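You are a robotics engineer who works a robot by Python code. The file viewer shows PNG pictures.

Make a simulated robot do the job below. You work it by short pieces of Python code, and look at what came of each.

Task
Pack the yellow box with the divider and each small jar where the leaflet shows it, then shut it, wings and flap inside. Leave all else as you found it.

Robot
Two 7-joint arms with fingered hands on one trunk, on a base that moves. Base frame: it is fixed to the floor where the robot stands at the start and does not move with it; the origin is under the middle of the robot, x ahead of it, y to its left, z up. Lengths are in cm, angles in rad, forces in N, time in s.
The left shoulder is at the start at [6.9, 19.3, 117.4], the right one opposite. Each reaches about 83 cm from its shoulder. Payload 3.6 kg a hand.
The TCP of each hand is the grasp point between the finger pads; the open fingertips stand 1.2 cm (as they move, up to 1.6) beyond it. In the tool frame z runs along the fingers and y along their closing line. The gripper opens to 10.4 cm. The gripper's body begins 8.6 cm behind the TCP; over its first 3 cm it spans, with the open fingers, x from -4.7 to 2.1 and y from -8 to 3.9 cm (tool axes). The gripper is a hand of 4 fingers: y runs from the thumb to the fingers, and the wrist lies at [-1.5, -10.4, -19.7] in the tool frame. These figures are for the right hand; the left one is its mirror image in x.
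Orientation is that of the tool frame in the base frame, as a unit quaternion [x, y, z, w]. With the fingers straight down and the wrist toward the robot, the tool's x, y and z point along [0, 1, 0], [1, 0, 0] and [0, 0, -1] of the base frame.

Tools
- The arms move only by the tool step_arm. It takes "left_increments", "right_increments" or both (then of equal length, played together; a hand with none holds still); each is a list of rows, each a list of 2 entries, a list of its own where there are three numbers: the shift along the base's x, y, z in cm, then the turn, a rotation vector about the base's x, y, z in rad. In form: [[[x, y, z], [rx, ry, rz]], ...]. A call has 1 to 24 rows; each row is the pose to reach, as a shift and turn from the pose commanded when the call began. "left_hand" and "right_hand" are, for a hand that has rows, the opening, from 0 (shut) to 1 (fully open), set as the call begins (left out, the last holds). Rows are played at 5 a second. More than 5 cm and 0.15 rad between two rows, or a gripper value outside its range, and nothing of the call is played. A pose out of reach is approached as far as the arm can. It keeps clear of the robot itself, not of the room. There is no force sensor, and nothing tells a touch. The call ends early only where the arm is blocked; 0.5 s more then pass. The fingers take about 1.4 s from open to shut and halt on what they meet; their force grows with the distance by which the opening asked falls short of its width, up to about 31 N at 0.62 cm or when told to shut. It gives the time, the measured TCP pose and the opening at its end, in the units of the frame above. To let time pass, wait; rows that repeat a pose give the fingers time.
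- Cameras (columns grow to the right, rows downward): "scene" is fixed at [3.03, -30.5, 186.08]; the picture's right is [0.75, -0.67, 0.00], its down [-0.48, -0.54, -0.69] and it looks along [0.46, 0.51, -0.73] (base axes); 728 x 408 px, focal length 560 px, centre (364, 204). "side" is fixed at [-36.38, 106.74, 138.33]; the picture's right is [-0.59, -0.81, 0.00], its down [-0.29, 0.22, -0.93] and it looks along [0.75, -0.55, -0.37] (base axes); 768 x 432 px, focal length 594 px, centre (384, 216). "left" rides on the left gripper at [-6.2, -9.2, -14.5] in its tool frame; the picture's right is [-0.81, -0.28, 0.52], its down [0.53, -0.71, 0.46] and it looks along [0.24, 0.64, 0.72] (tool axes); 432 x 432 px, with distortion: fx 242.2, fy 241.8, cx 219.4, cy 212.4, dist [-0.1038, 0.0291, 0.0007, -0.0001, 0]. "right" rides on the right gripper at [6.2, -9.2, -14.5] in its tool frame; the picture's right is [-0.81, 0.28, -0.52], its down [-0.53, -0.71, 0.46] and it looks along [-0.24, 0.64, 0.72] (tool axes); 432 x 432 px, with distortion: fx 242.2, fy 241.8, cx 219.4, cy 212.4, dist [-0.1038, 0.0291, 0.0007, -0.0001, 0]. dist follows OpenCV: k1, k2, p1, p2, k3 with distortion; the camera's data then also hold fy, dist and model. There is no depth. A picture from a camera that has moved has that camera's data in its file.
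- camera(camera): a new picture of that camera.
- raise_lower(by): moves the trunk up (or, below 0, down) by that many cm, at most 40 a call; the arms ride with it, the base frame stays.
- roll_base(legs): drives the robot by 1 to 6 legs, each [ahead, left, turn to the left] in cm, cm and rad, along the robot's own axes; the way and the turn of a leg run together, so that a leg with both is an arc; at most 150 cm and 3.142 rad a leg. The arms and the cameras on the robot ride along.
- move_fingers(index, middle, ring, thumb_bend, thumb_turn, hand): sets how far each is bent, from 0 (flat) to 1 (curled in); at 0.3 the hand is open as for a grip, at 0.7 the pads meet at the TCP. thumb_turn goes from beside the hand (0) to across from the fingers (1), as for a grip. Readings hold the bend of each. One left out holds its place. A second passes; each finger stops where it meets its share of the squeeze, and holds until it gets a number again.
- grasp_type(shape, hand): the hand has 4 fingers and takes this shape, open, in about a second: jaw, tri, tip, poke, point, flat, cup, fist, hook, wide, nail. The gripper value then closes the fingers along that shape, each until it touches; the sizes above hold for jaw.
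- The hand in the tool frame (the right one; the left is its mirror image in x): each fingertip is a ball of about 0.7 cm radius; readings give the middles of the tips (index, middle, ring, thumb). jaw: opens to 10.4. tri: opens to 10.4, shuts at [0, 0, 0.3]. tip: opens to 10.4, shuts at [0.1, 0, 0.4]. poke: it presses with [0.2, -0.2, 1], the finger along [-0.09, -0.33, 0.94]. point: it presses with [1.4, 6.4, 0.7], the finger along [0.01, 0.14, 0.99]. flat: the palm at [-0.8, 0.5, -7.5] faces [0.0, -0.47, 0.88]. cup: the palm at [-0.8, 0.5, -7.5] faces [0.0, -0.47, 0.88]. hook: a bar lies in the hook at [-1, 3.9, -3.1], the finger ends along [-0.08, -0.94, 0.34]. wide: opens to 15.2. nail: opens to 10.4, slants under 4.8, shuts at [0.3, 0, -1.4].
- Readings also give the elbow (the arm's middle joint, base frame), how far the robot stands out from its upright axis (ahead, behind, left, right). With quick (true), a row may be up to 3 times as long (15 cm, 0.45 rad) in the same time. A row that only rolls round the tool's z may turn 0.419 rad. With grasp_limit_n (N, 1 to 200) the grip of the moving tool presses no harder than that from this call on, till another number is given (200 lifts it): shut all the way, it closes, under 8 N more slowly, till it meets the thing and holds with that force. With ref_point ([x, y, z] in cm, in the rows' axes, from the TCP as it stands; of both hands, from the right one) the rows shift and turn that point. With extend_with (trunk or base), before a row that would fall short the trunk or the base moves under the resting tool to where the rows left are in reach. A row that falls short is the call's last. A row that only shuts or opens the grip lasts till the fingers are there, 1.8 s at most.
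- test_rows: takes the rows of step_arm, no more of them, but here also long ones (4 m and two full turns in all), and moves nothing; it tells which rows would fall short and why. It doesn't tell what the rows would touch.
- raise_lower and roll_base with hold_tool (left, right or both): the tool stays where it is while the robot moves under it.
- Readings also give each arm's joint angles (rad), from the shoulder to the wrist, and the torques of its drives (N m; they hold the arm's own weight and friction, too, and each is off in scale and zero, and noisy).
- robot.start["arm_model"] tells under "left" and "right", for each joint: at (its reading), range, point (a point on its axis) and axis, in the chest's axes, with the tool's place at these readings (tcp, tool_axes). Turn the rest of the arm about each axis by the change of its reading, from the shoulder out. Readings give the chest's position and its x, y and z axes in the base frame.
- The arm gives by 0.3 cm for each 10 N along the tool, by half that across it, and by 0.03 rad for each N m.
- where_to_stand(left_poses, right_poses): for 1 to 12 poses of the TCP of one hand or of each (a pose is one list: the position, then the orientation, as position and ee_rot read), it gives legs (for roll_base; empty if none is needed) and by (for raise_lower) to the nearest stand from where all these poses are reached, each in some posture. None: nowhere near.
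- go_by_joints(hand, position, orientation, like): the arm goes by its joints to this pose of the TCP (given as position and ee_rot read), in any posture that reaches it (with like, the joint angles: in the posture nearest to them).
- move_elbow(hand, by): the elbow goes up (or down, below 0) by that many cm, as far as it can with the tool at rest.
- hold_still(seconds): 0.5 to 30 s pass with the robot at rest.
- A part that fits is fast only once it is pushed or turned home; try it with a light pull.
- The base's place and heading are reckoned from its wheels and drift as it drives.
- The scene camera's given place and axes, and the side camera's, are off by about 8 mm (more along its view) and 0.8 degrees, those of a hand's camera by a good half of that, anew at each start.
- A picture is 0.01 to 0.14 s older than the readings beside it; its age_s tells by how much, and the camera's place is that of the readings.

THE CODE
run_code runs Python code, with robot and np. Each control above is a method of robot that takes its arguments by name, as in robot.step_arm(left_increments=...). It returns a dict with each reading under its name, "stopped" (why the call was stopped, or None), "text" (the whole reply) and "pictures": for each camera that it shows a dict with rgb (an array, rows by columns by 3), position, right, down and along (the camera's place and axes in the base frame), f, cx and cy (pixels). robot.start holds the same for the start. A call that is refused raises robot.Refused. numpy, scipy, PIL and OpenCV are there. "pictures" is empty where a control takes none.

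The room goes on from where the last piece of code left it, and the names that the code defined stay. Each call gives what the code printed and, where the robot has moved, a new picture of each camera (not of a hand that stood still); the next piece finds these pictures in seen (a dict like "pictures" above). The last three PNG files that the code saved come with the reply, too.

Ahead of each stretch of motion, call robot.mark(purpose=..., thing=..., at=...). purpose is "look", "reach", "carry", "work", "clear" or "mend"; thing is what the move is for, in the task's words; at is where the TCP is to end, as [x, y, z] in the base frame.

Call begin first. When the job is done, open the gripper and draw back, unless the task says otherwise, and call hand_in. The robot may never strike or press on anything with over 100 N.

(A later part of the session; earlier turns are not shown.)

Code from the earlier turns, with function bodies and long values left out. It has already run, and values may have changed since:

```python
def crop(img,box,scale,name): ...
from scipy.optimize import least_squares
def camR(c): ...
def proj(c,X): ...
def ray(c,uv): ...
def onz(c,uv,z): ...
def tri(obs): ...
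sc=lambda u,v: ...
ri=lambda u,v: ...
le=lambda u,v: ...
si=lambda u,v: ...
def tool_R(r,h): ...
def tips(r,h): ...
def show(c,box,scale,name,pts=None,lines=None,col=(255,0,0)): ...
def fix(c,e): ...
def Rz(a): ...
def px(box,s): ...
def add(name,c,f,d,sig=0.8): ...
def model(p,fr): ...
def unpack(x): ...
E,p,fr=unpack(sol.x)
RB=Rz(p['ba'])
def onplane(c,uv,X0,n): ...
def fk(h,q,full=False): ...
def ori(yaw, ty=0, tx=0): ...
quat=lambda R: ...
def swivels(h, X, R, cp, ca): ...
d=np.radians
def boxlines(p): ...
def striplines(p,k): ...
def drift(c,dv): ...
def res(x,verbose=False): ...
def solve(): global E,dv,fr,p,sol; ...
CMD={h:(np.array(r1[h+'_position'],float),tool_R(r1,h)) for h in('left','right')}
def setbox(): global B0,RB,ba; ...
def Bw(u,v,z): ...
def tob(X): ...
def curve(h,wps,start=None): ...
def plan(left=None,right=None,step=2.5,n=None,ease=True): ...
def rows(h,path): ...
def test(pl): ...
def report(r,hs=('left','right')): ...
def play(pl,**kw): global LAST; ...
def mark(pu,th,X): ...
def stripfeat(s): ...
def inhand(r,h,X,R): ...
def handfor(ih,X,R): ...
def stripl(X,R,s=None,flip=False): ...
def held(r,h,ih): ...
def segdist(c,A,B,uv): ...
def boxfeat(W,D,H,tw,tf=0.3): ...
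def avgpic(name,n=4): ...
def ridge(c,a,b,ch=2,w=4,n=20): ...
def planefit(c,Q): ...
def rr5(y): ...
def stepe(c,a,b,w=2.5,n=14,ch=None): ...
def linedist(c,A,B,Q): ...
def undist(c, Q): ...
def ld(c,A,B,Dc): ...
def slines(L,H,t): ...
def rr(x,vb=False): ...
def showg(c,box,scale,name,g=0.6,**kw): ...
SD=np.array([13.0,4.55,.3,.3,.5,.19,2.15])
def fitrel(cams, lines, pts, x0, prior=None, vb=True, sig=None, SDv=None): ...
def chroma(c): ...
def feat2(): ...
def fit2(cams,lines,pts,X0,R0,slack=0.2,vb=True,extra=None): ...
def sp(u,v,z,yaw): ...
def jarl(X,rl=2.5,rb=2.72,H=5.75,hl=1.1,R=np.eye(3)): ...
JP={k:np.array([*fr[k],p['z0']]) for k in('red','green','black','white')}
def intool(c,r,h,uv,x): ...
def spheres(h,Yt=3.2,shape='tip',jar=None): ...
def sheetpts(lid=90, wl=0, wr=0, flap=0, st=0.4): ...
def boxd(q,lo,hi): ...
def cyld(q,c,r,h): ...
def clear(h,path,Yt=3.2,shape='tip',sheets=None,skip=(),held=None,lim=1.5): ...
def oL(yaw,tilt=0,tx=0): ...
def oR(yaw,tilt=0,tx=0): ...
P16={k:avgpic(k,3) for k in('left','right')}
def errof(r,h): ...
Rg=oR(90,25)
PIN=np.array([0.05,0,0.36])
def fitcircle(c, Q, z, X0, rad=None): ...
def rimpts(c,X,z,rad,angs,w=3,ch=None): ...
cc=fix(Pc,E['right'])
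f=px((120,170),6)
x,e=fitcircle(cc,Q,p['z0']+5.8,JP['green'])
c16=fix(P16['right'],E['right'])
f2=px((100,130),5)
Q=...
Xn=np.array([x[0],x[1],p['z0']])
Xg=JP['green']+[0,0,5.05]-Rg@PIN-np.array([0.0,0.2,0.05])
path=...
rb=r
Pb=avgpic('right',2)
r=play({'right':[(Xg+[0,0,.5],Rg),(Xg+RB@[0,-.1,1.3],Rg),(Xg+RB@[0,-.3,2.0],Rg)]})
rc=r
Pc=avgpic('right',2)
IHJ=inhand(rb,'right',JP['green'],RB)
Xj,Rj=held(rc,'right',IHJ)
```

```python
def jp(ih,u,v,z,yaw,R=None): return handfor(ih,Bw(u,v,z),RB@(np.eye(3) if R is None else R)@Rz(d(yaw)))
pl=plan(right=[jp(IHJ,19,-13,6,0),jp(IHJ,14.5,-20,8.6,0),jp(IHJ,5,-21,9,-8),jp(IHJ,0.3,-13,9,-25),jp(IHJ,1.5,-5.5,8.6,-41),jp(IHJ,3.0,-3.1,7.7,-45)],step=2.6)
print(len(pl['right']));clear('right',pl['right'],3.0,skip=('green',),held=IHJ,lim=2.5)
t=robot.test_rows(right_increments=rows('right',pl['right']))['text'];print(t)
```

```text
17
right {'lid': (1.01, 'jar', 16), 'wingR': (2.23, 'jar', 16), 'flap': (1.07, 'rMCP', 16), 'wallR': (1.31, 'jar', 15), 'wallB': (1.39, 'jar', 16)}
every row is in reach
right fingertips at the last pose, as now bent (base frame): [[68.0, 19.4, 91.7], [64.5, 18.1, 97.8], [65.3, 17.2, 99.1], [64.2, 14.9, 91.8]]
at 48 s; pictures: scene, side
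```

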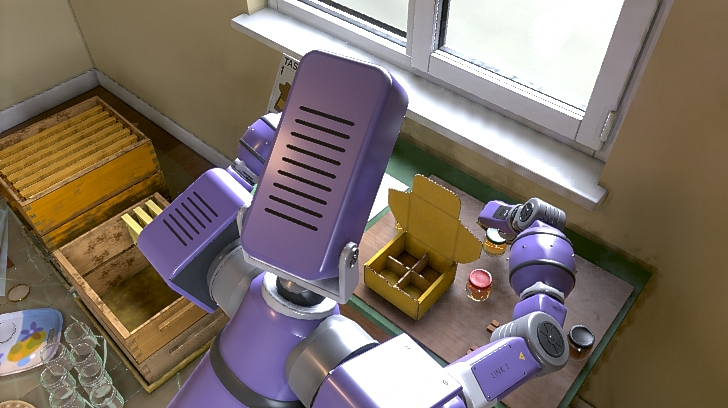

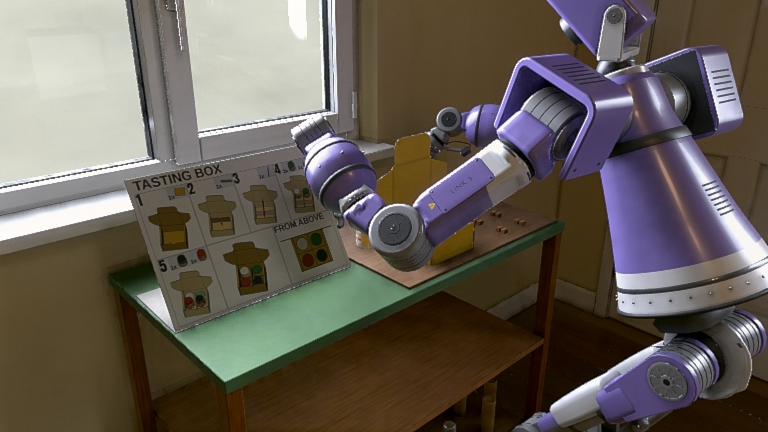

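```python
pl=plan(right=[jp(IHJ,19,-13,6,0),jp(IHJ,14.5,-20,8.6,0),jp(IHJ,5,-21,9,-8),jp(IHJ,0.3,-13,9,-25),jp(IHJ,1.5,-5.5,8.7,-41),jp(IHJ,2.95,-3.35,7.9,-45),jp(IHJ,3.2,-3.3,5.7,-45)],step=2.6)
clear('right',pl['right'],3.0,skip=('green',),held=IHJ,lim=2.0)
r=play(pl);r17=r
P17={k:avgpic(k,3) for k in('left','right')}
Xj,Rj=held(r17,'right',IHJ);print(tob(Xj))
def divl(u=0.2,v=0.0,a1=1.7,a2=0.5): return stripl(Bw(u,v,.3),RB@Rz(d(a1)),SD)+stripl(Bw(u,v,.3),RB@Rz(d(90+a2)),SD,True)
showg(fix(P17['right'],E['right']),(20,90,300,400),4,'a.png',lines=jarl(Xj,2.5,2.7,5.85,1.0,Rj)+boxlines(p))
showg(fix(P17['left'],E['left']),(170,20,340,190),7,'b.png',g=0.7)
showg(fix(P17['left'],E['left']),(170,20,340,190),7,'c.png',g=0.7,lines=jarl(Xj,2.5,2.7,5.85,1.0,Rj)+divl(),pts=tips(r17,'right'))
```

```text
right {'lid': (0.8, 'jar', 17), 'wingR': (1.95, 'jar', 17), 'flap': (1.03, 'rMCP', 17), 'wallR': (0.83, 'jar', 17), 'wallB': (0.8, 'jar', 17), 'div': (1.0, 'jar', 17)}
t 51.8 stopped None
right [66.33 16.95 89.98] box [ 3.09 -3.28 11.01] err [ 0.1   0.05 -0.11] [-0.13 -0.17 -0.1 ] gap 4.15 q [ 1.44  0.18 -1.25  1.91  0.35 -1.55  0.37] elb [50.5, -14.06, 100.08]
   tips [[0.01, 2.89, 0.47], [-0.82, -0.27, -5.91], [-2.47, -0.38, -6.49], [0.14, -2.87, 0.28]] bend [0.52, 1.0, 1.0, 0.55, 1.0] tq [13.95, -2.15, 6.63, 3.59, -0.92, 0.62, 0.06]
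[ 3.32 -3.28  5.59]
at 52 s; pictures: scene, right, side, a.png, b.png, c.png
```

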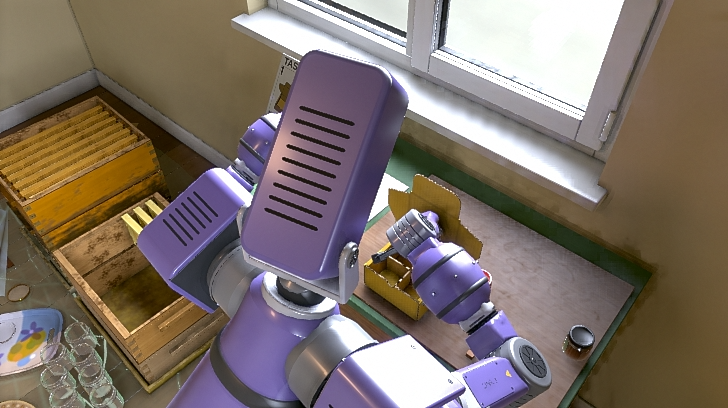

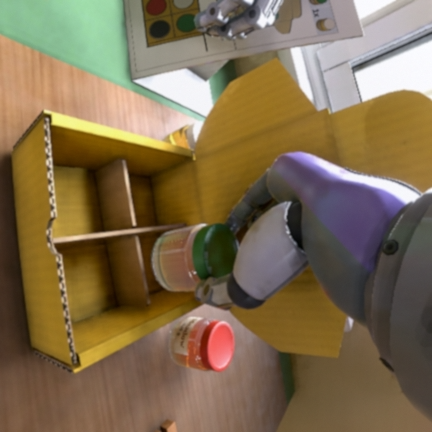

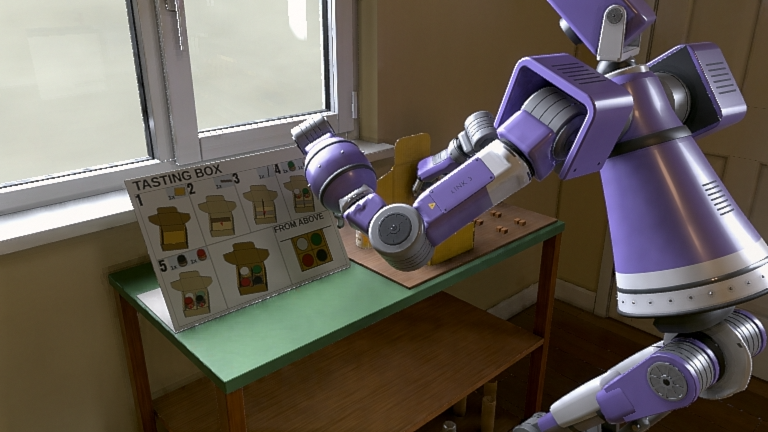

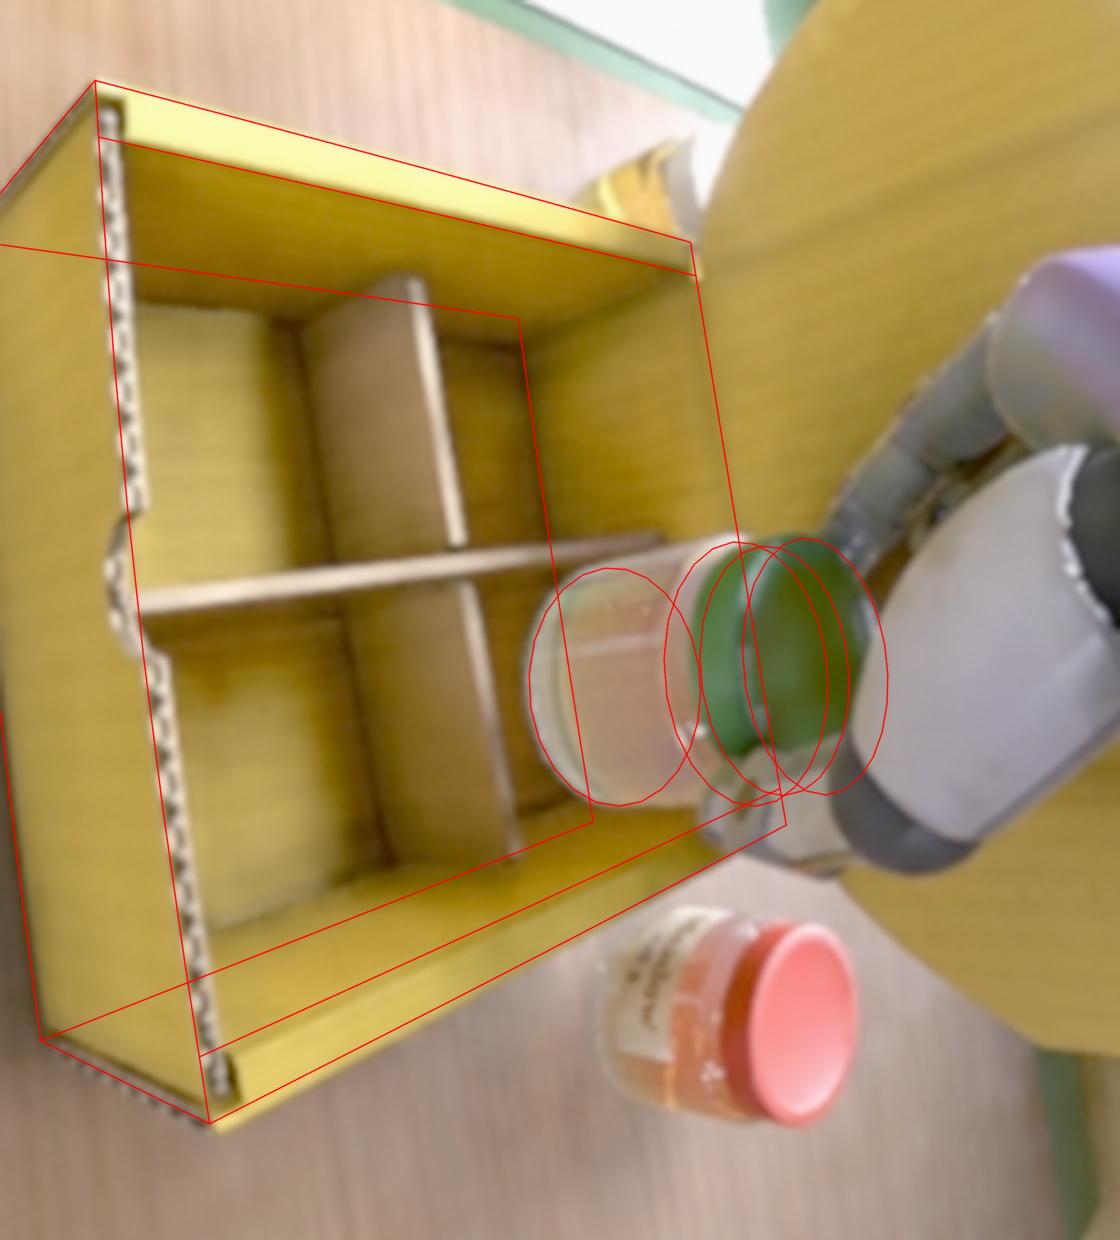

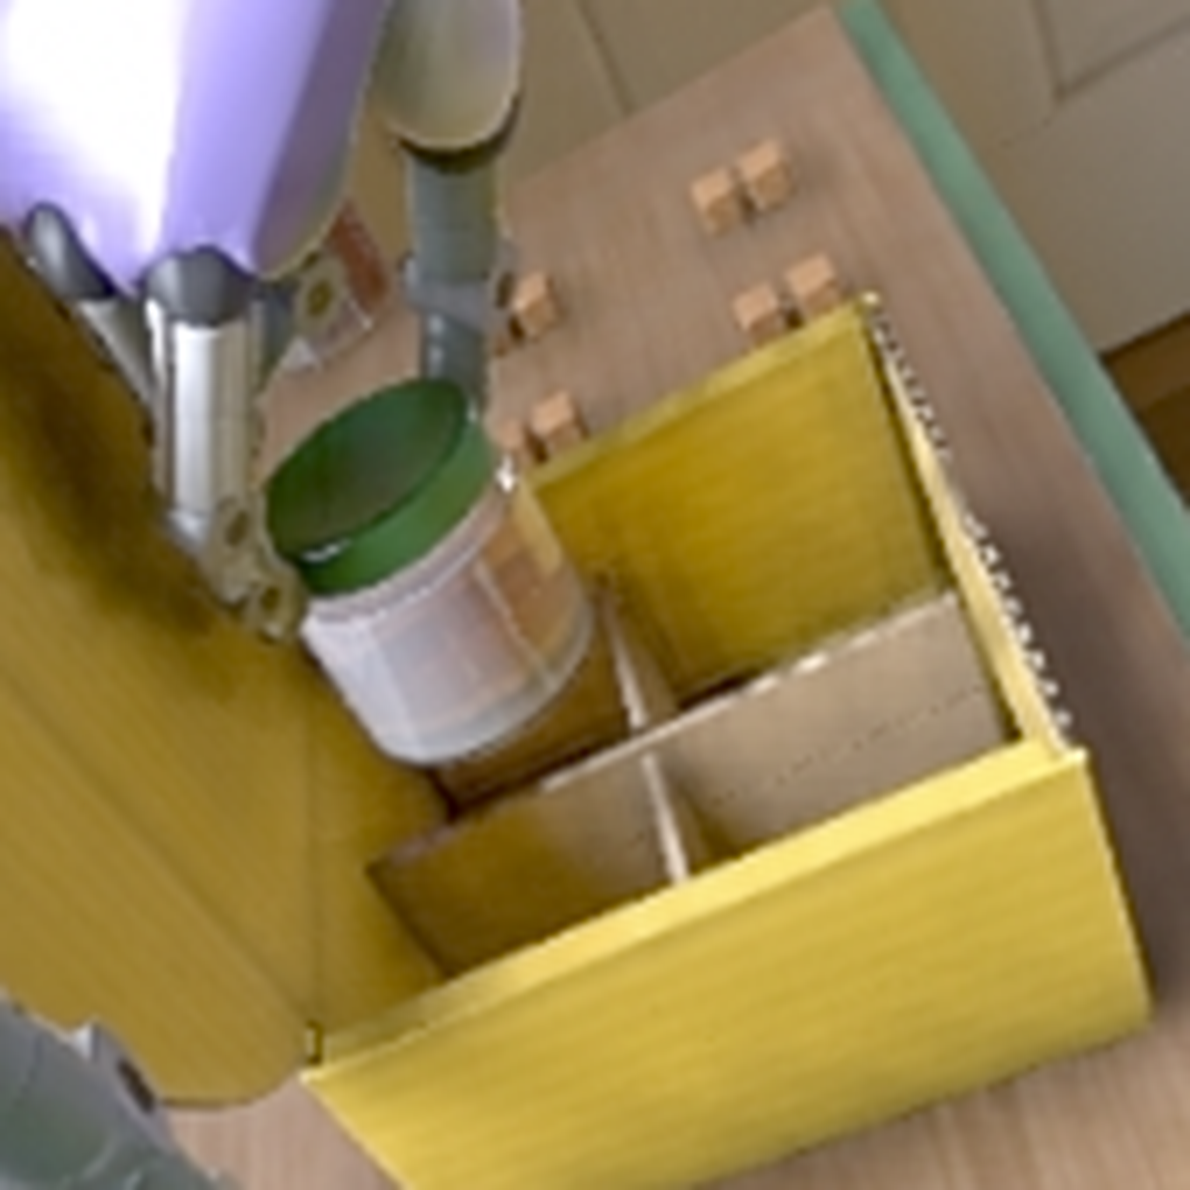

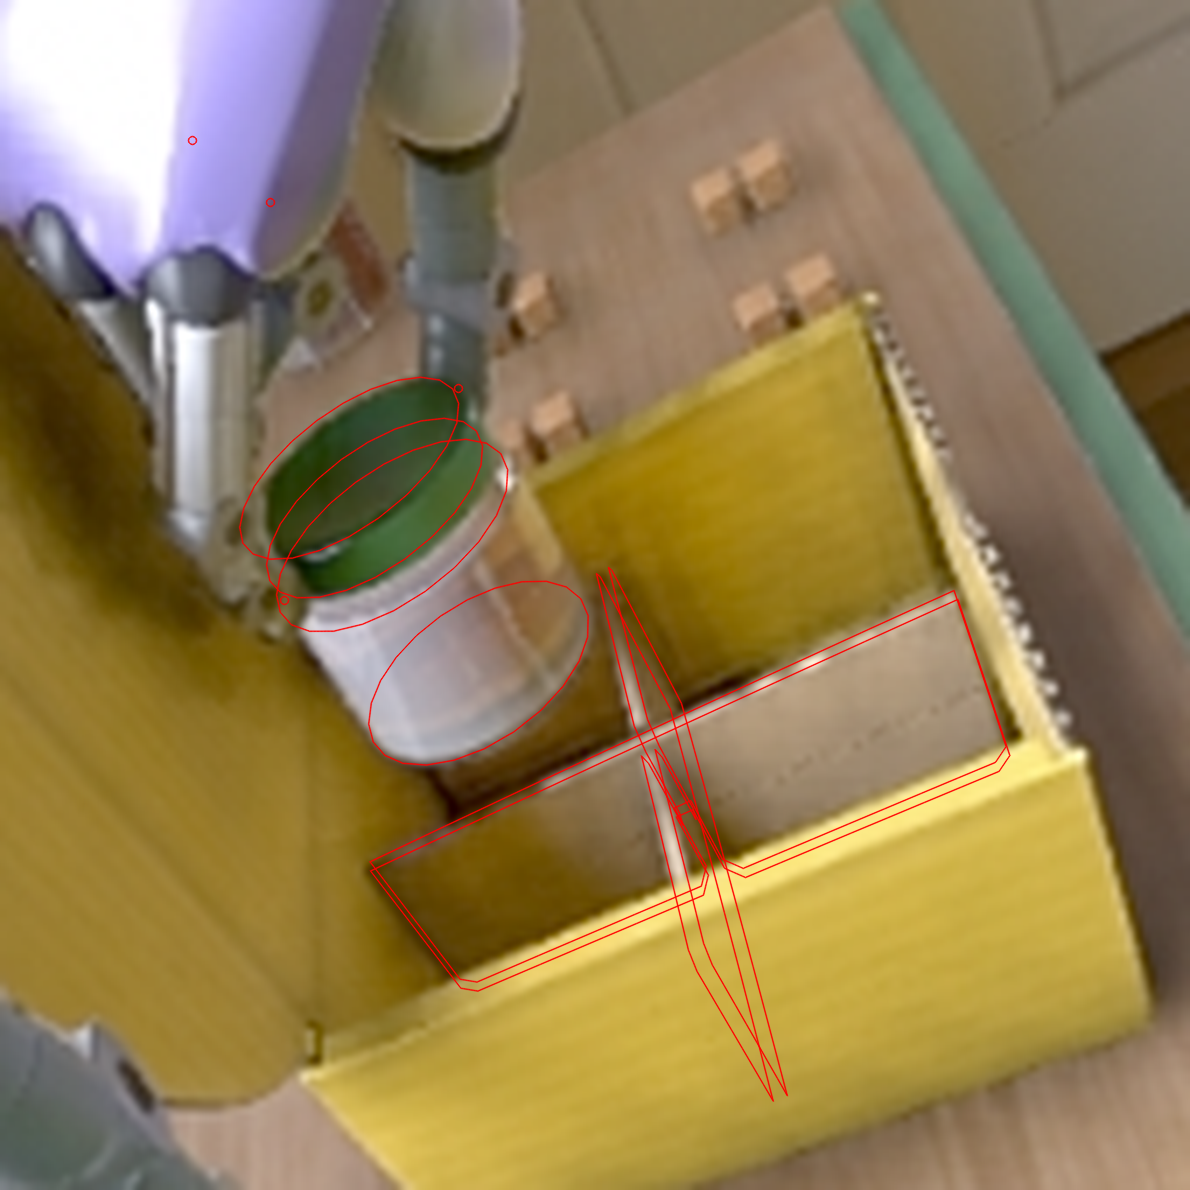

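```python
e=errof(r17,'right')*0.7
path=[(lambda q:(q[0]-e,q[1]))(jp(IHJ,3.38,-3.17,z,-45)) for z in (5.1,4.2,3.1,2.0,1.2,0.65,0.33)]
r=play({'right':path});r18=r
P18={k:avgpic(k,2) for k in('left','right')}
Xj,Rj=held(r18,'right',IHJ);print(tob(Xj))
showg(fix(P18['right'],E['right']),(20,60,320,400),3.5,'a.png')
showg(fix(P18['left'],E['left']),(170,20,340,190),7,'b.png',g=0.7,lines=jarl(Bw(3.38,-3.17,.3),2.5,2.7,5.85,1.0)[:1])
```

```text
t 53.5 stopped None
right [66.33 17.26 84.86] box [ 3.12 -2.97  5.89] err [0.   0.24 0.06] [-0.13 -0.17 -0.1 ] gap 4.13 q [ 1.35  0.19 -1.3   1.83  0.26 -1.43  0.38] elb [48.95, -14.55, 98.17]
   tips [[0.01, 2.89, 0.47], [-0.82, -0.27, -5.91], [-2.47, -0.38, -6.49], [0.14, -2.87, 0.28]] bend [0.52, 1.0, 1.0, 0.55, 1.0] tq [13.69, -2.45, 6.53, 3.91, -0.85, 0.57, 0.06]
[ 3.35 -2.97  0.47]
at 54 s; pictures: scene, right, side, a.png, b.png
```

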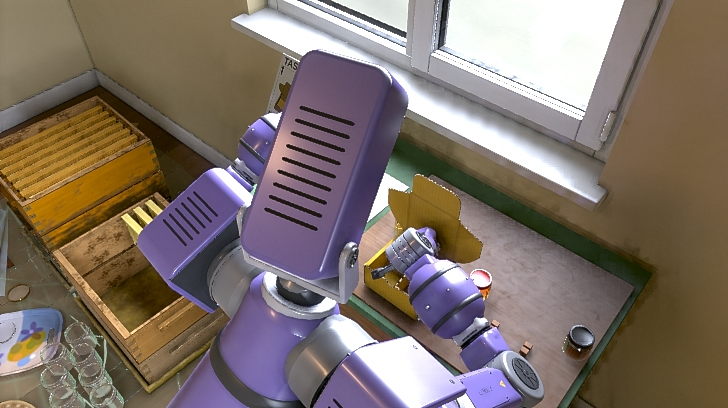

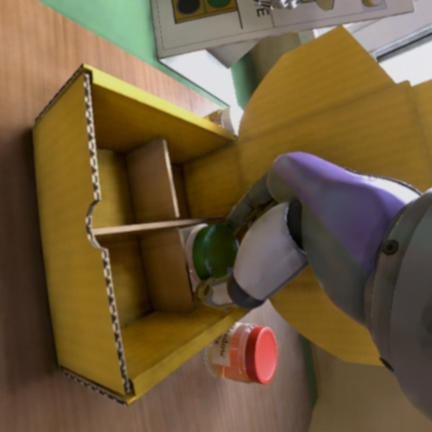

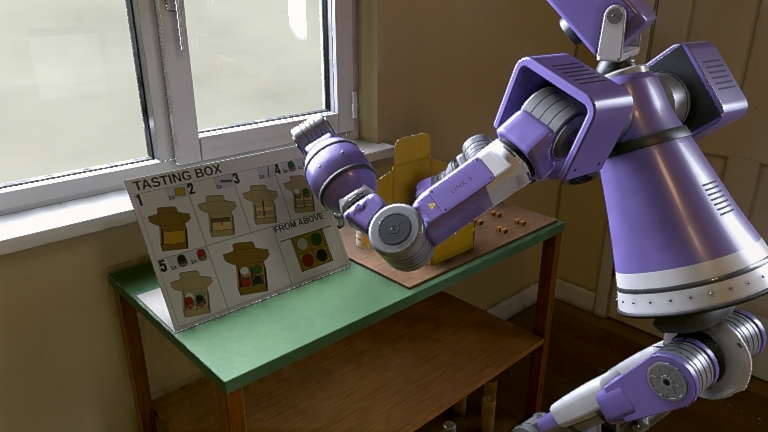

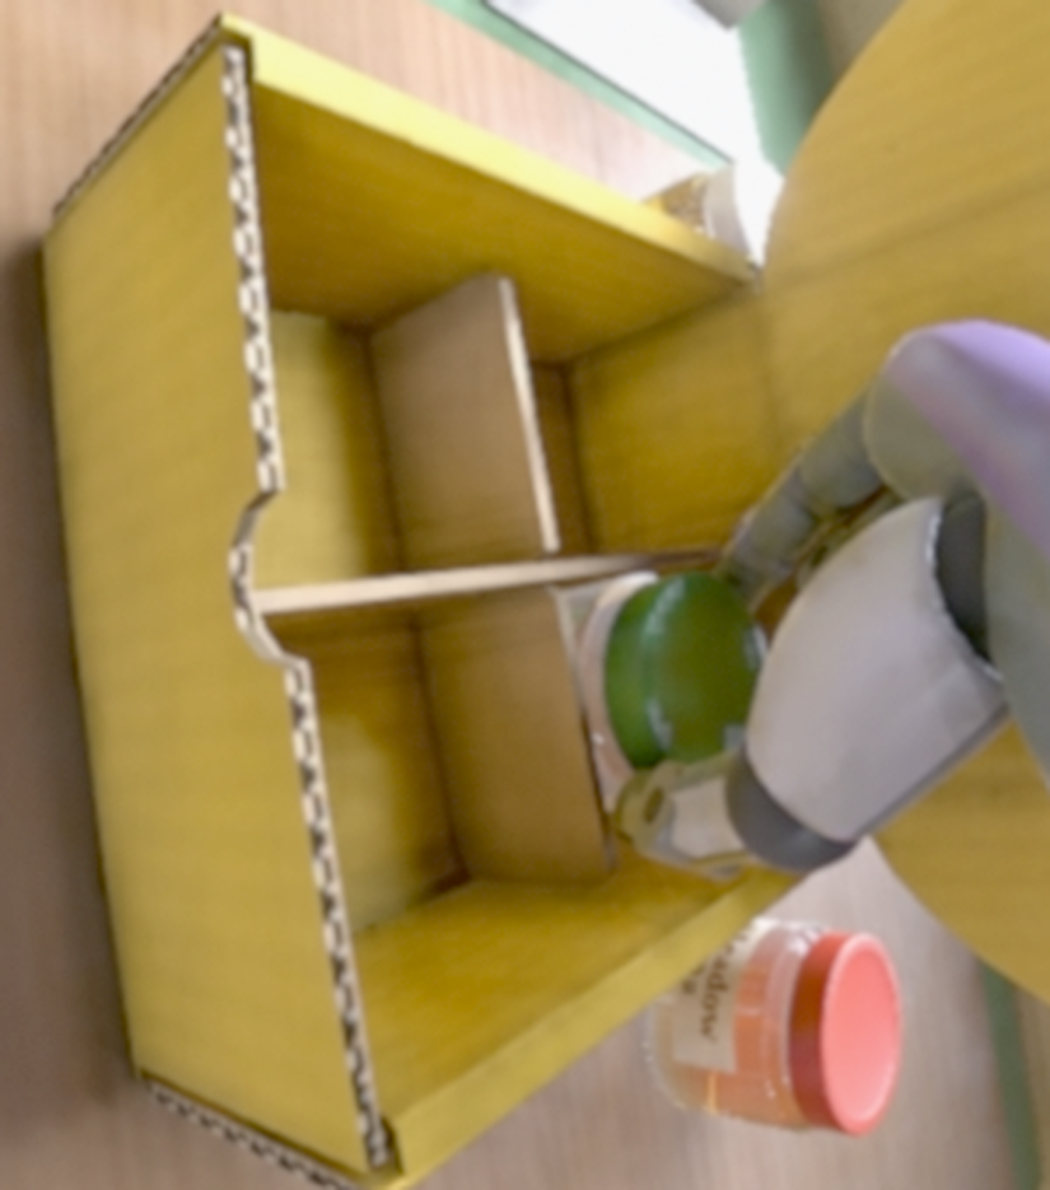

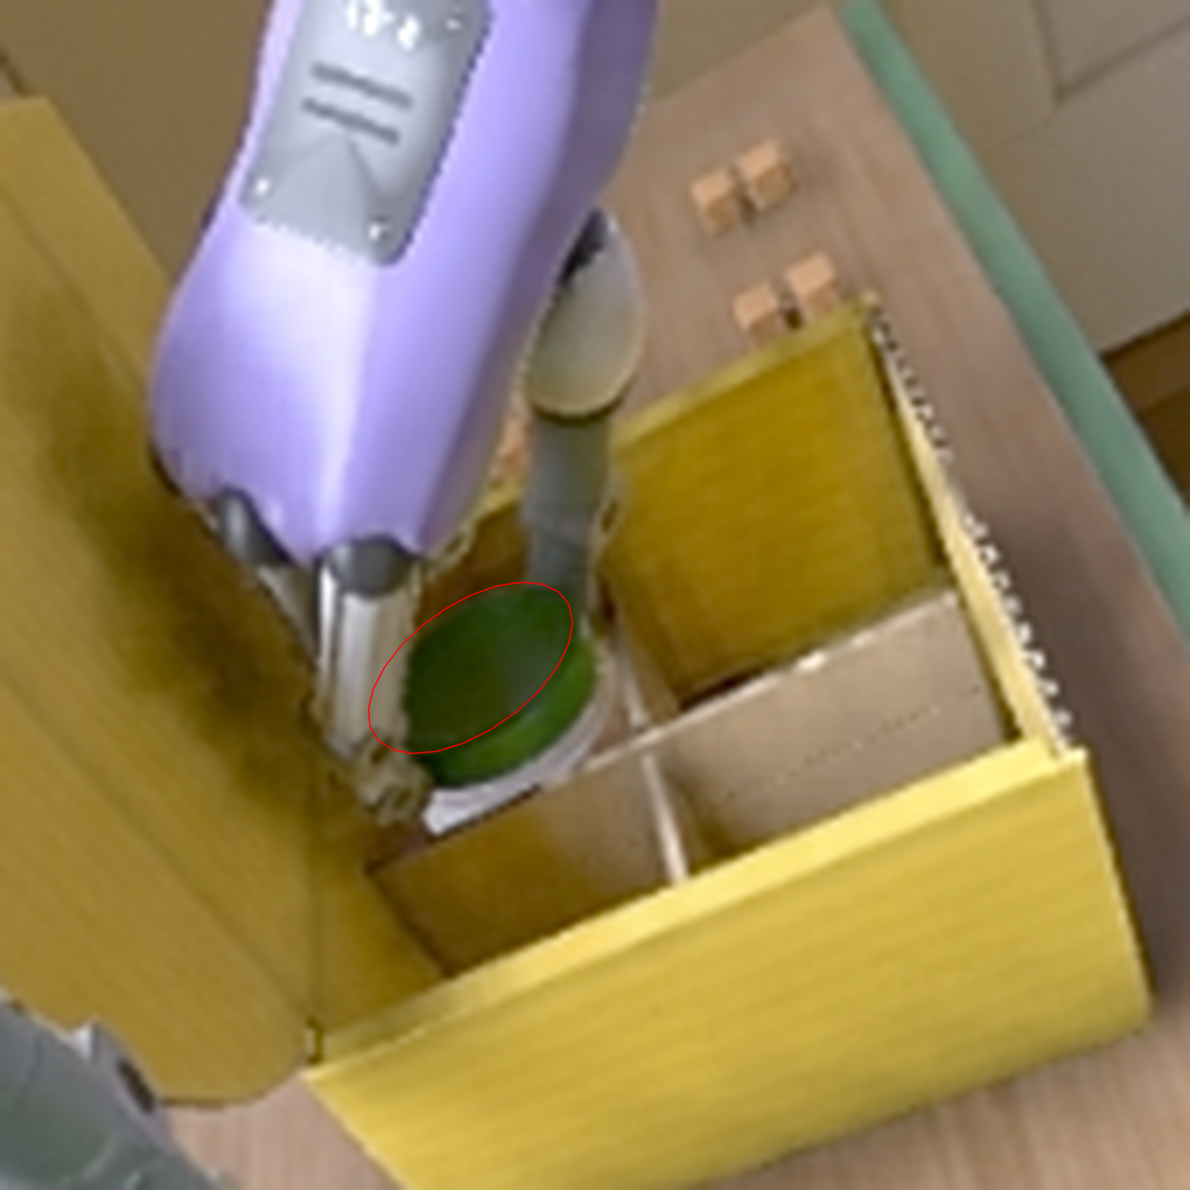

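```python
mark('clear','green jar',Bw(2.5,-3.3,10))
Xc,Rc=CMD['right']
r=play({'right':[(Xc+RB@[0,-.08,-.08],Rc)]})
r=play({'right':[CMD['right']]},right_hand=0.53)
Xc,Rc=CMD['right']
r=play({'right':[(Xc+RB@[0,0,.6],Rc),(Xc+RB@[-.05,0,1.7],Rc),(Xc+RB@[-.4,-.1,3.2],Rc),(Xc+RB@[-1.0,-.6,4.6],Rc)]});r19=r
P19={k:avgpic(k,2) for k in('left','right')}
showg(fix(P19['right'],E['right']),(20,60,320,400),3.5,'a.png')
showg(fix(P19['left'],E['left']),(170,20,340,190),7,'b.png',g=0.7,lines=jarl(Bw(3.38,-3.17,.3),2.5,2.7,5.85,1.0)[:1])
```

```text
t 54.1 stopped None
right [66.31 17.1  84.66] box [ 3.08 -3.13  5.69] err [-0.03  0.16 -0.06] [-0.05 -0.19  0.03] gap 4.14 q [ 1.35  0.2  -1.3   1.84  0.26 -1.43  0.38] elb [49.02, -14.68, 97.96]
   tips [[0.01, 2.89, 0.47], [-0.82, -0.27, -5.91], [-2.47, -0.38, -6.49], [0.14, -2.87, 0.28]] bend [0.52, 1.0, 1.0, 0.55, 1.0] tq [13.18, -2.18, 6.37, 3.74, -0.88, 0.59, 0.06]
t 55.6 stopped None
right [66.33 17.09 84.64] box [ 3.1  -3.14  5.67] err [-0.01  0.15 -0.08] [-0.05 -0.19  0.03] gap 5.63 q [ 1.35  0.2  -1.3   1.84  0.26 -1.43  0.38] elb [49.02, -14.68, 97.96]
   tips [[0.08, 3.48, 0.42], [-0.8, -0.41, -4.78], [-2.51, -0.67, -5.71], [0.06, -3.66, 0.31]] bend [0.48, 0.94, 0.96, 0.48, 1.0] tq [13.12, -2.34, 6.14, 3.68, -0.6, 0.4, 0.05]
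t 56.8 stopped None
right [65.42 16.38 89.37] box [ 2.12 -3.75 10.4 ] err [0.01 0.15 0.05] [ 0.08 -0.24 -0.05] gap 5.67 q [ 1.41  0.21 -1.26  1.95  0.33 -1.55  0.38] elb [50.18, -15.19, 99.39]
   tips [[0.08, 3.48, 0.42], [-0.94, -0.36, -4.87], [-2.48, -0.75, -5.52], [0.06, -3.66, 0.31]] bend [0.48, 0.93, 0.95, 0.48, 1.0] tq [13.83, -2.38, 6.22, 2.5, -0.63, 0.32, 0.07]
at 57 s; pictures: scene, right, side, a.png, b.png
```

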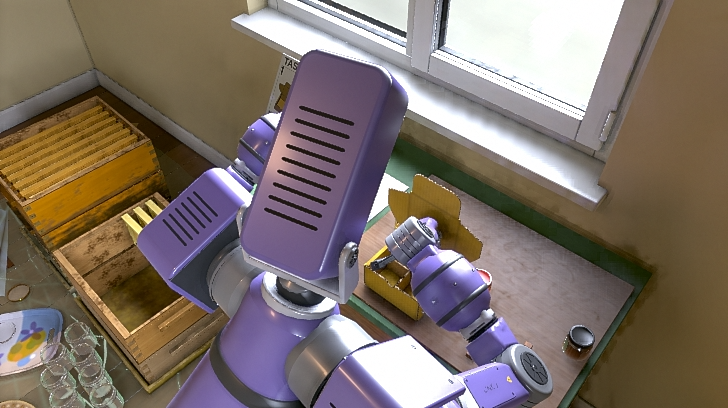

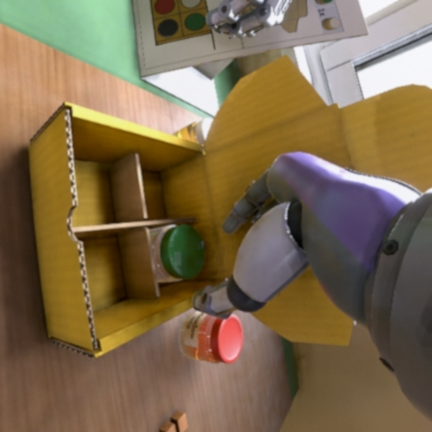

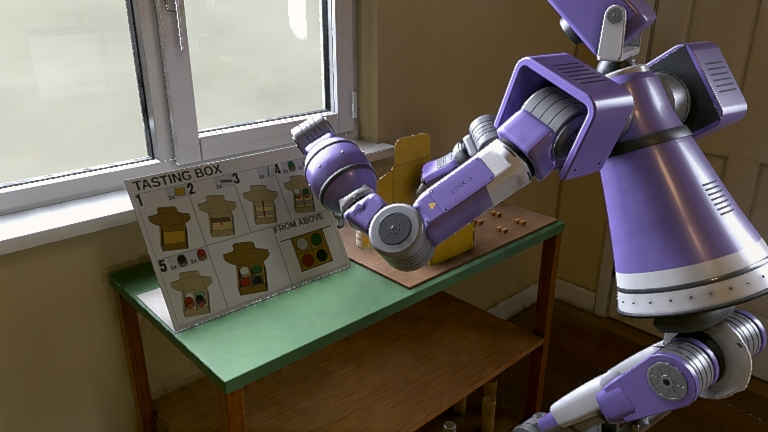

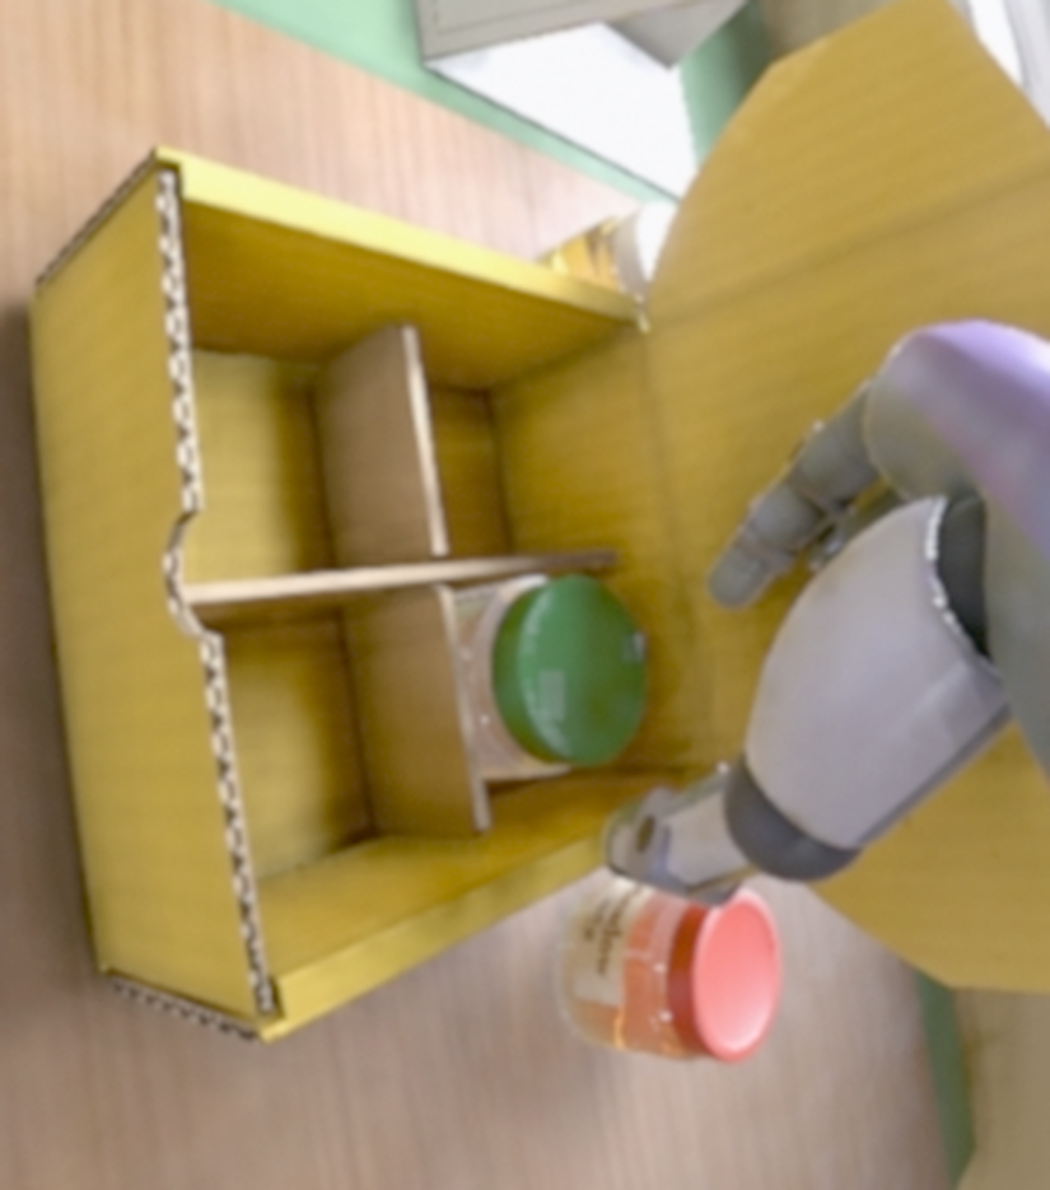

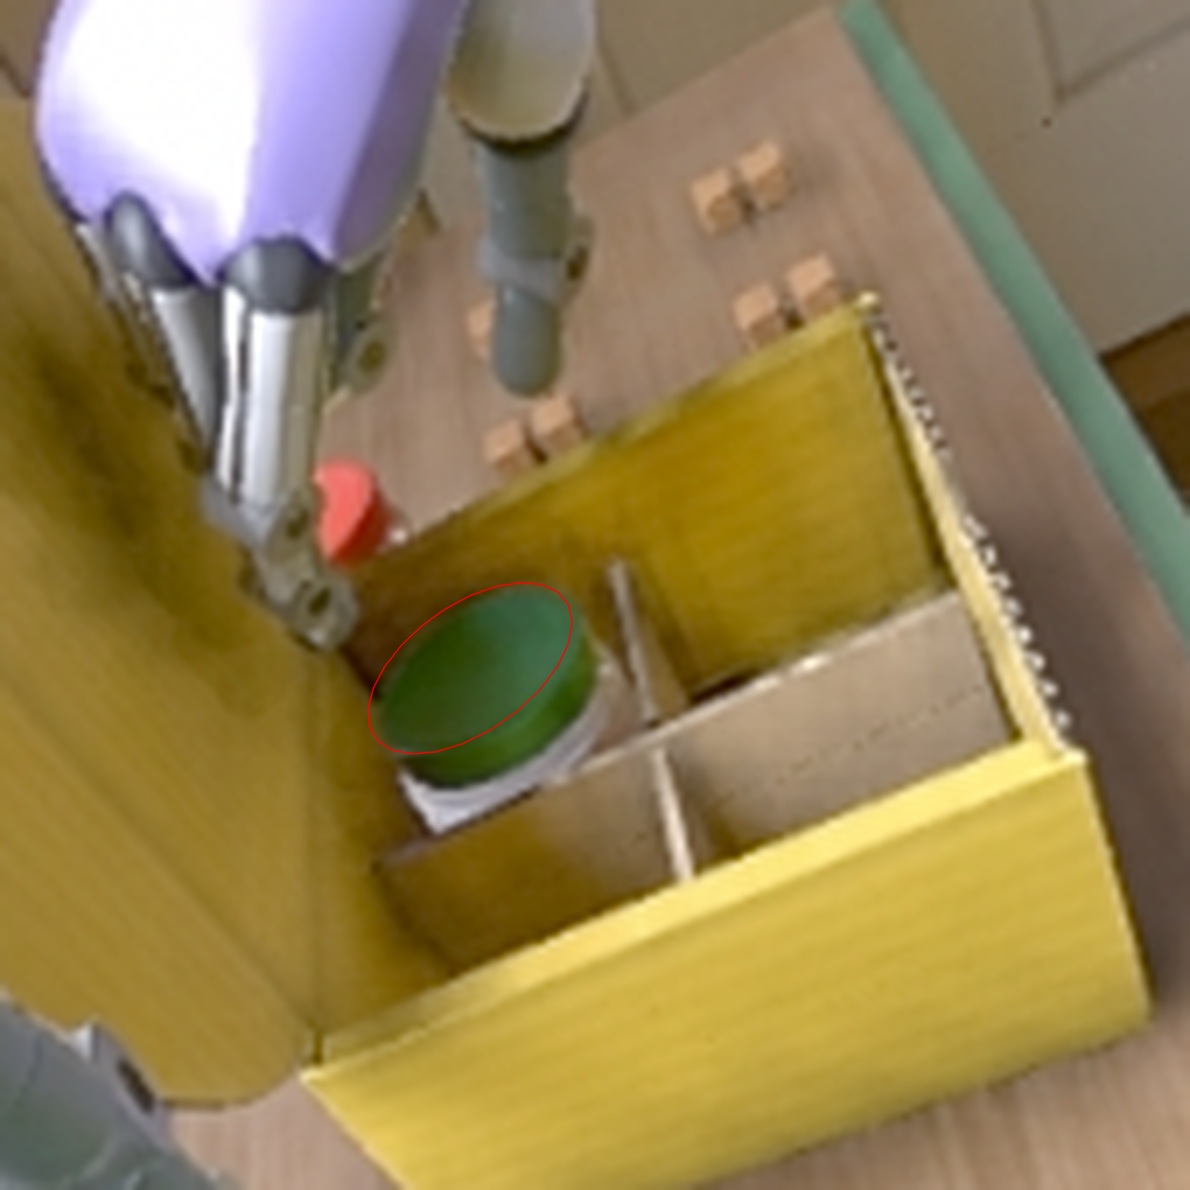

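```python
JP['green']=Bw(3.3,-3.1,.3)
def minclear(h,X,R,Yt,skip):
    import io,contextlib
    b=io.StringIO()
    with contextlib.redirect_stdout(b): clear(h,[(X,R)],Yt,skip=skip,lim=.45)
    return b.getvalue().strip()
print('black')
for yaw in(-45,25,35,45,55,65):
  for tl in(0,12,25):
    R=oR(yaw,tl);print(yaw,tl,minclear('right',Bw(-2.85,-3.1,5.45)-R@PIN,R,3.3,()))
print('red')
for yaw in(-45,35,45,55):
  for tl in(-15,0,12):
    R=oR(yaw,tl);print(yaw,tl,minclear('right',Bw(-2.85,3.1,5.45)-R@PIN,R,3.3,()))
print('white pick')
for yaw in(-100,-90,-75,-60):
  for tl in(8,12,16):
    R=oL(yaw,tl);print(yaw,tl,minclear('left',JP['white']+[0,0,5.1]-R@PIN,R,4.0,('white',)))
print('white place')
for yaw in(-40,-45,-52):
  for tl in(12,16,20):
    R=oL(yaw,tl);print(yaw,tl,minclear('left',Bw(3.2,3.1,5.45)-R@PIN,R,3.3,()))
```

```text
black
-45 0 right {'wallR': (0.31, 'iDIP', 0), 'wallF': (-0.11, 'tIP', 0), 'div': (-0.04, 'ttip', 0)}
-45 12 right {'wallF': (0.15, 'tIP', 0), 'div': (-0.04, 'ttip', 0), 'green': (0.38, 'iDIP', 0)}
-45 25 right {'wallF': (0.42, 'tIP', 0), 'div': (-0.04, 'ttip', 0), 'green': (0.07, 'iDIP', 0)}
25 0 right {'wallF': (-0.7, 'tIP', 0), 'div': (-0.16, 'itip', 0), 'green': (0.13, 'iDIP', 0)}
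25 12 right {'wallF': (-0.77, 'tIP', 0), 'div': (-0.19, 'itip', 0), 'green': (0.24, 'itip', 0)}
25 25 right {'wallF': (-0.9, 'tIP', 0), 'div': (-0.22, 'itip', 0), 'green': (0.22, 'itip', 0)}
35 0 right {'wallR': (0.32, 'tIP', 0), 'wallF': (-0.46, 'tIP', 0), 'div': (-0.09, 'itip', 0)}
35 12 right {'wallF': (-0.66, 'tIP', 0), 'div': (-0.12, 'itip', 0)}
35 25 right {'wallF': (-0.9, 'tIP', 0), 'div': (-0.15, 'itip', 0)}
45 0 right {'wallR': (-0.19, 'tIP', 0), 'wallF': (-0.05, 'tIP', 0), 'div': (0.04, 'itip', 0)}
45 12 right {'wallR': (0.07, 'tIP', 0), 'wallF': (-0.33, 'tIP', 0), 'div': (0.02, 'itip', 0)}
45 25 right {'wallR': (0.34, 'tIP', 0), 'wallF': (-0.65, 'tIP', 0), 'div': (0.01, 'itip', 0)}
55 0 right {'wallR': (-0.57, 'tIP', 0), 'div': (-0.14, 'itip', 0)}
55 12 right {'wallR': (-0.39, 'tIP', 0), 'wallF': (0.14, 'tIP', 0), 'div': (-0.16, 'itip', 0)}
55 25 right {'wallR': (-0.21, 'tIP', 0), 'wallF': (-0.23, 'tIP', 0), 'div': (-0.19, 'itip', 0)}
65 0 right {'wallR': (-0.74, 'tIP', 0), 'div': (-0.16, 'itip', 0)}
65 12 right {'wallR': (-0.7, 'tIP', 0), 'div': (-0.19, 'itip', 0)}
65 25 right {'wallR': (-0.65, 'tIP', 0), 'wallF': (0.3, 'tIP', 0), 'div': (-0.22, 'itip', 0)}
red
-45 -15 right {'wallL': (0.2, 'tIP', 0), 'wallF': (-0.47, 'tIP', 0), 'div': (0.03, 'itip', 0)}
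-45 0 right {'wallL': (-0.12, 'tIP', 0), 'wallF': (-0.11, 'tIP', 0), 'div': (0.01, 'itip', 0)}
-45 12 right {'wallL': (-0.4, 'tIP', 0), 'wallF': (0.15, 'tIP', 0), 'div': (-0.01, 'itip', 0)}
35 -15 right {'wallF': (-0.23, 'tIP', 0), 'div': (-0.06, 'itip', 0)}
35 0 right {'wallL': (0.3, 'iDIP', 0), 'wallF': (-0.46, 'tIP', 0), 'div': (-0.09, 'itip', 0)}
35 12 right {'wallL': (0.07, 'iDIP', 0), 'wallF': (-0.66, 'tIP', 0), 'div': (-0.12, 'itip', 0)}
45 -15 right {'wallL': (0.07, 'iDIP', 0), 'wallF': (0.28, 'tIP', 0), 'div': (-0.1, 'ttip', 0)}
45 0 right {'wallL': (-0.19, 'iDIP', 0), 'wallF': (-0.05, 'tIP', 0), 'div': (-0.09, 'ttip', 0)}
45 12 right {'wallL': (-0.38, 'iDIP', 0), 'wallF': (-0.33, 'tIP', 0), 'div': (-0.07, 'ttip', 0)}
55 -15 right {'wallL': (-0.37, 'iDIP', 0), 'div': (-0.25, 'ttip', 0)}
55 0 right {'wallL': (-0.58, 'iDIP', 0), 'div': (-0.23, 'ttip', 0)}
55 12 right {'wallL': (-0.73, 'iDIP', 0), 'wallF': (0.14, 'tIP', 0), 'div': (-0.22, 'ttip', 0)}
white pick
-100 8 left {}
-100 12 left {'wingL': (-0.02, 'palm', 0)}
-100 16 left {'wingL': (-0.65, 'palm', 0)}
-90 8 left {}
-90 12 left {'wingL': (-0.04, 'palm', 0)}
-90 16 left {'wingL': (-0.7, 'palm', 0)}
-75 8 left {'wingL': (-0.03, 'palm', 0)}
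-75 12 left {'wingL': (-0.85, 'palm', 0)}
-75 16 left {'wingL': (-1.53, 'palm', 0)}
-60 8 left {'wingL': (-0.46, 'palm', 0)}
-60 12 left {'wingL': (-1.17, 'palm', 0)}
-60 16 left {'wingL': (-1.64, 'palm', 0)}
white place
-40 12 left {'lid': (-0.64, 'rMCP', 0), 'wallL': (0.41, 'tIP', 0), 'wallB': (0.08, 'iDIP', 0), 'div': (-0.23, 'ttip', 0)}
-40 16 left {'lid': (-0.27, 'rMCP', 0), 'wallB': (0.13, 'iDIP', 0), 'div': (-0.24, 'ttip', 0)}
-40 20 left {'lid': (0.12, 'rMCP', 0), 'wallB': (0.18, 'iDIP', 0), 'div': (-0.24, 'ttip', 0), 'green': (0.37, 'iDIP', 0)}
-45 12 left {'lid': (-0.59, 'rMCP', 0), 'wallL': (0.14, 'tIP', 0), 'wallB': (0.35, 'iDIP', 0), 'div': (-0.15, 'ttip', 0), 'green': (0.26, 'iDIP', 0)}
-45 16 left {'lid': (-0.17, 'rMCP', 0), 'wallL': (0.22, 'tIP', 0), 'wallB': (0.41, 'iDIP', 0), 'div': (-0.16, 'ttip', 0), 'green': (0.17, 'iDIP', 0)}
-45 20 left {'lid': (0.27, 'rMCP', 0), 'wallL': (0.3, 'tIP', 0), 'div': (-0.16, 'ttip', 0), 'green': (0.07, 'iDIP', 0)}
-52 12 left {'lid': (-0.48, 'rMCP', 0), 'wallL': (-0.22, 'tIP', 0), 'div': (-0.17, 'itip', 0), 'green': (-0.1, 'iDIP', 0)}
-52 16 left {'lid': (-0.0, 'rMCP', 0), 'wallL': (-0.15, 'tIP', 0), 'div': (-0.19, 'itip', 0), 'green': (-0.2, 'iDIP', 0)}
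-52 20 left {'wallL': (-0.08, 'tIP', 0), 'div': (-0.2, 'itip', 0), 'green': (-0.29, 'iDIP', 0)}
at 57 s; pictures: none, as the robot has not moved
```

```python
wq=tob(JP['white']);kq=tob(JP['black'])
Rw=oL(-95,11);Rk=oR(44,0)
Hw=JP['white']+[0,0,8.3]-Rw@PIN;Hk=JP['black']+[0,0,8.6]-Rk@PIN
pl=plan(left=[(Bw(7,20.5,13),oL(-85,6)),(Bw(11,17.5,12.5),oL(-93,9)),(Bw(11.5,12,10.8),Rw),(Hw,Rw)],right=[(Bw(0.5,-9,12),oR(45,20)),(Bw(1.5,-20,12.5),oR(45,10)),(Bw(7,-33,11),oR(44,2)),(Hk,Rk)],step=3.0)
print(len(pl['left']));clear('left',pl['left'],4.6,lim=2.5);clear('right',pl['right'],4.2,lim=2.5)
t=robot.test_rows(left_increments=rows('left',pl['left']),right_increments=rows('right',pl['right']))['text'];print(t)
```

```text
12
left {'wingL': (0.25, 'palm', 11), 'leaflet': (0.63, 'ttip', 7), 'white': (2.38, 'itip', 11), 'lid': (1.02, 'iMCP', 11)}
right {'lid': (1.74, 'itip', 0), 'wingR': (2.32, 'iDIP', 4), 'flap': (2.46, 'rMCP', 0), 'black': (2.41, 'ttip', 11)}
every row is in reach
left fingertips at the last pose, as now bent (base frame): [[72.4, 27.5, 87.2], [74.1, 27.5, 87.6], [75.6, 27.5, 88.3], [72.8, 36.2, 87.5]]
right fingertips at the last pose, as now bent (base frame): [[78.6, -12.7, 87.5], [76.8, -16.3, 92.7], [77.8, -17.5, 93.4], [74.0, -18.2, 87.6]]
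at 57 s; pictures: scene, side
```

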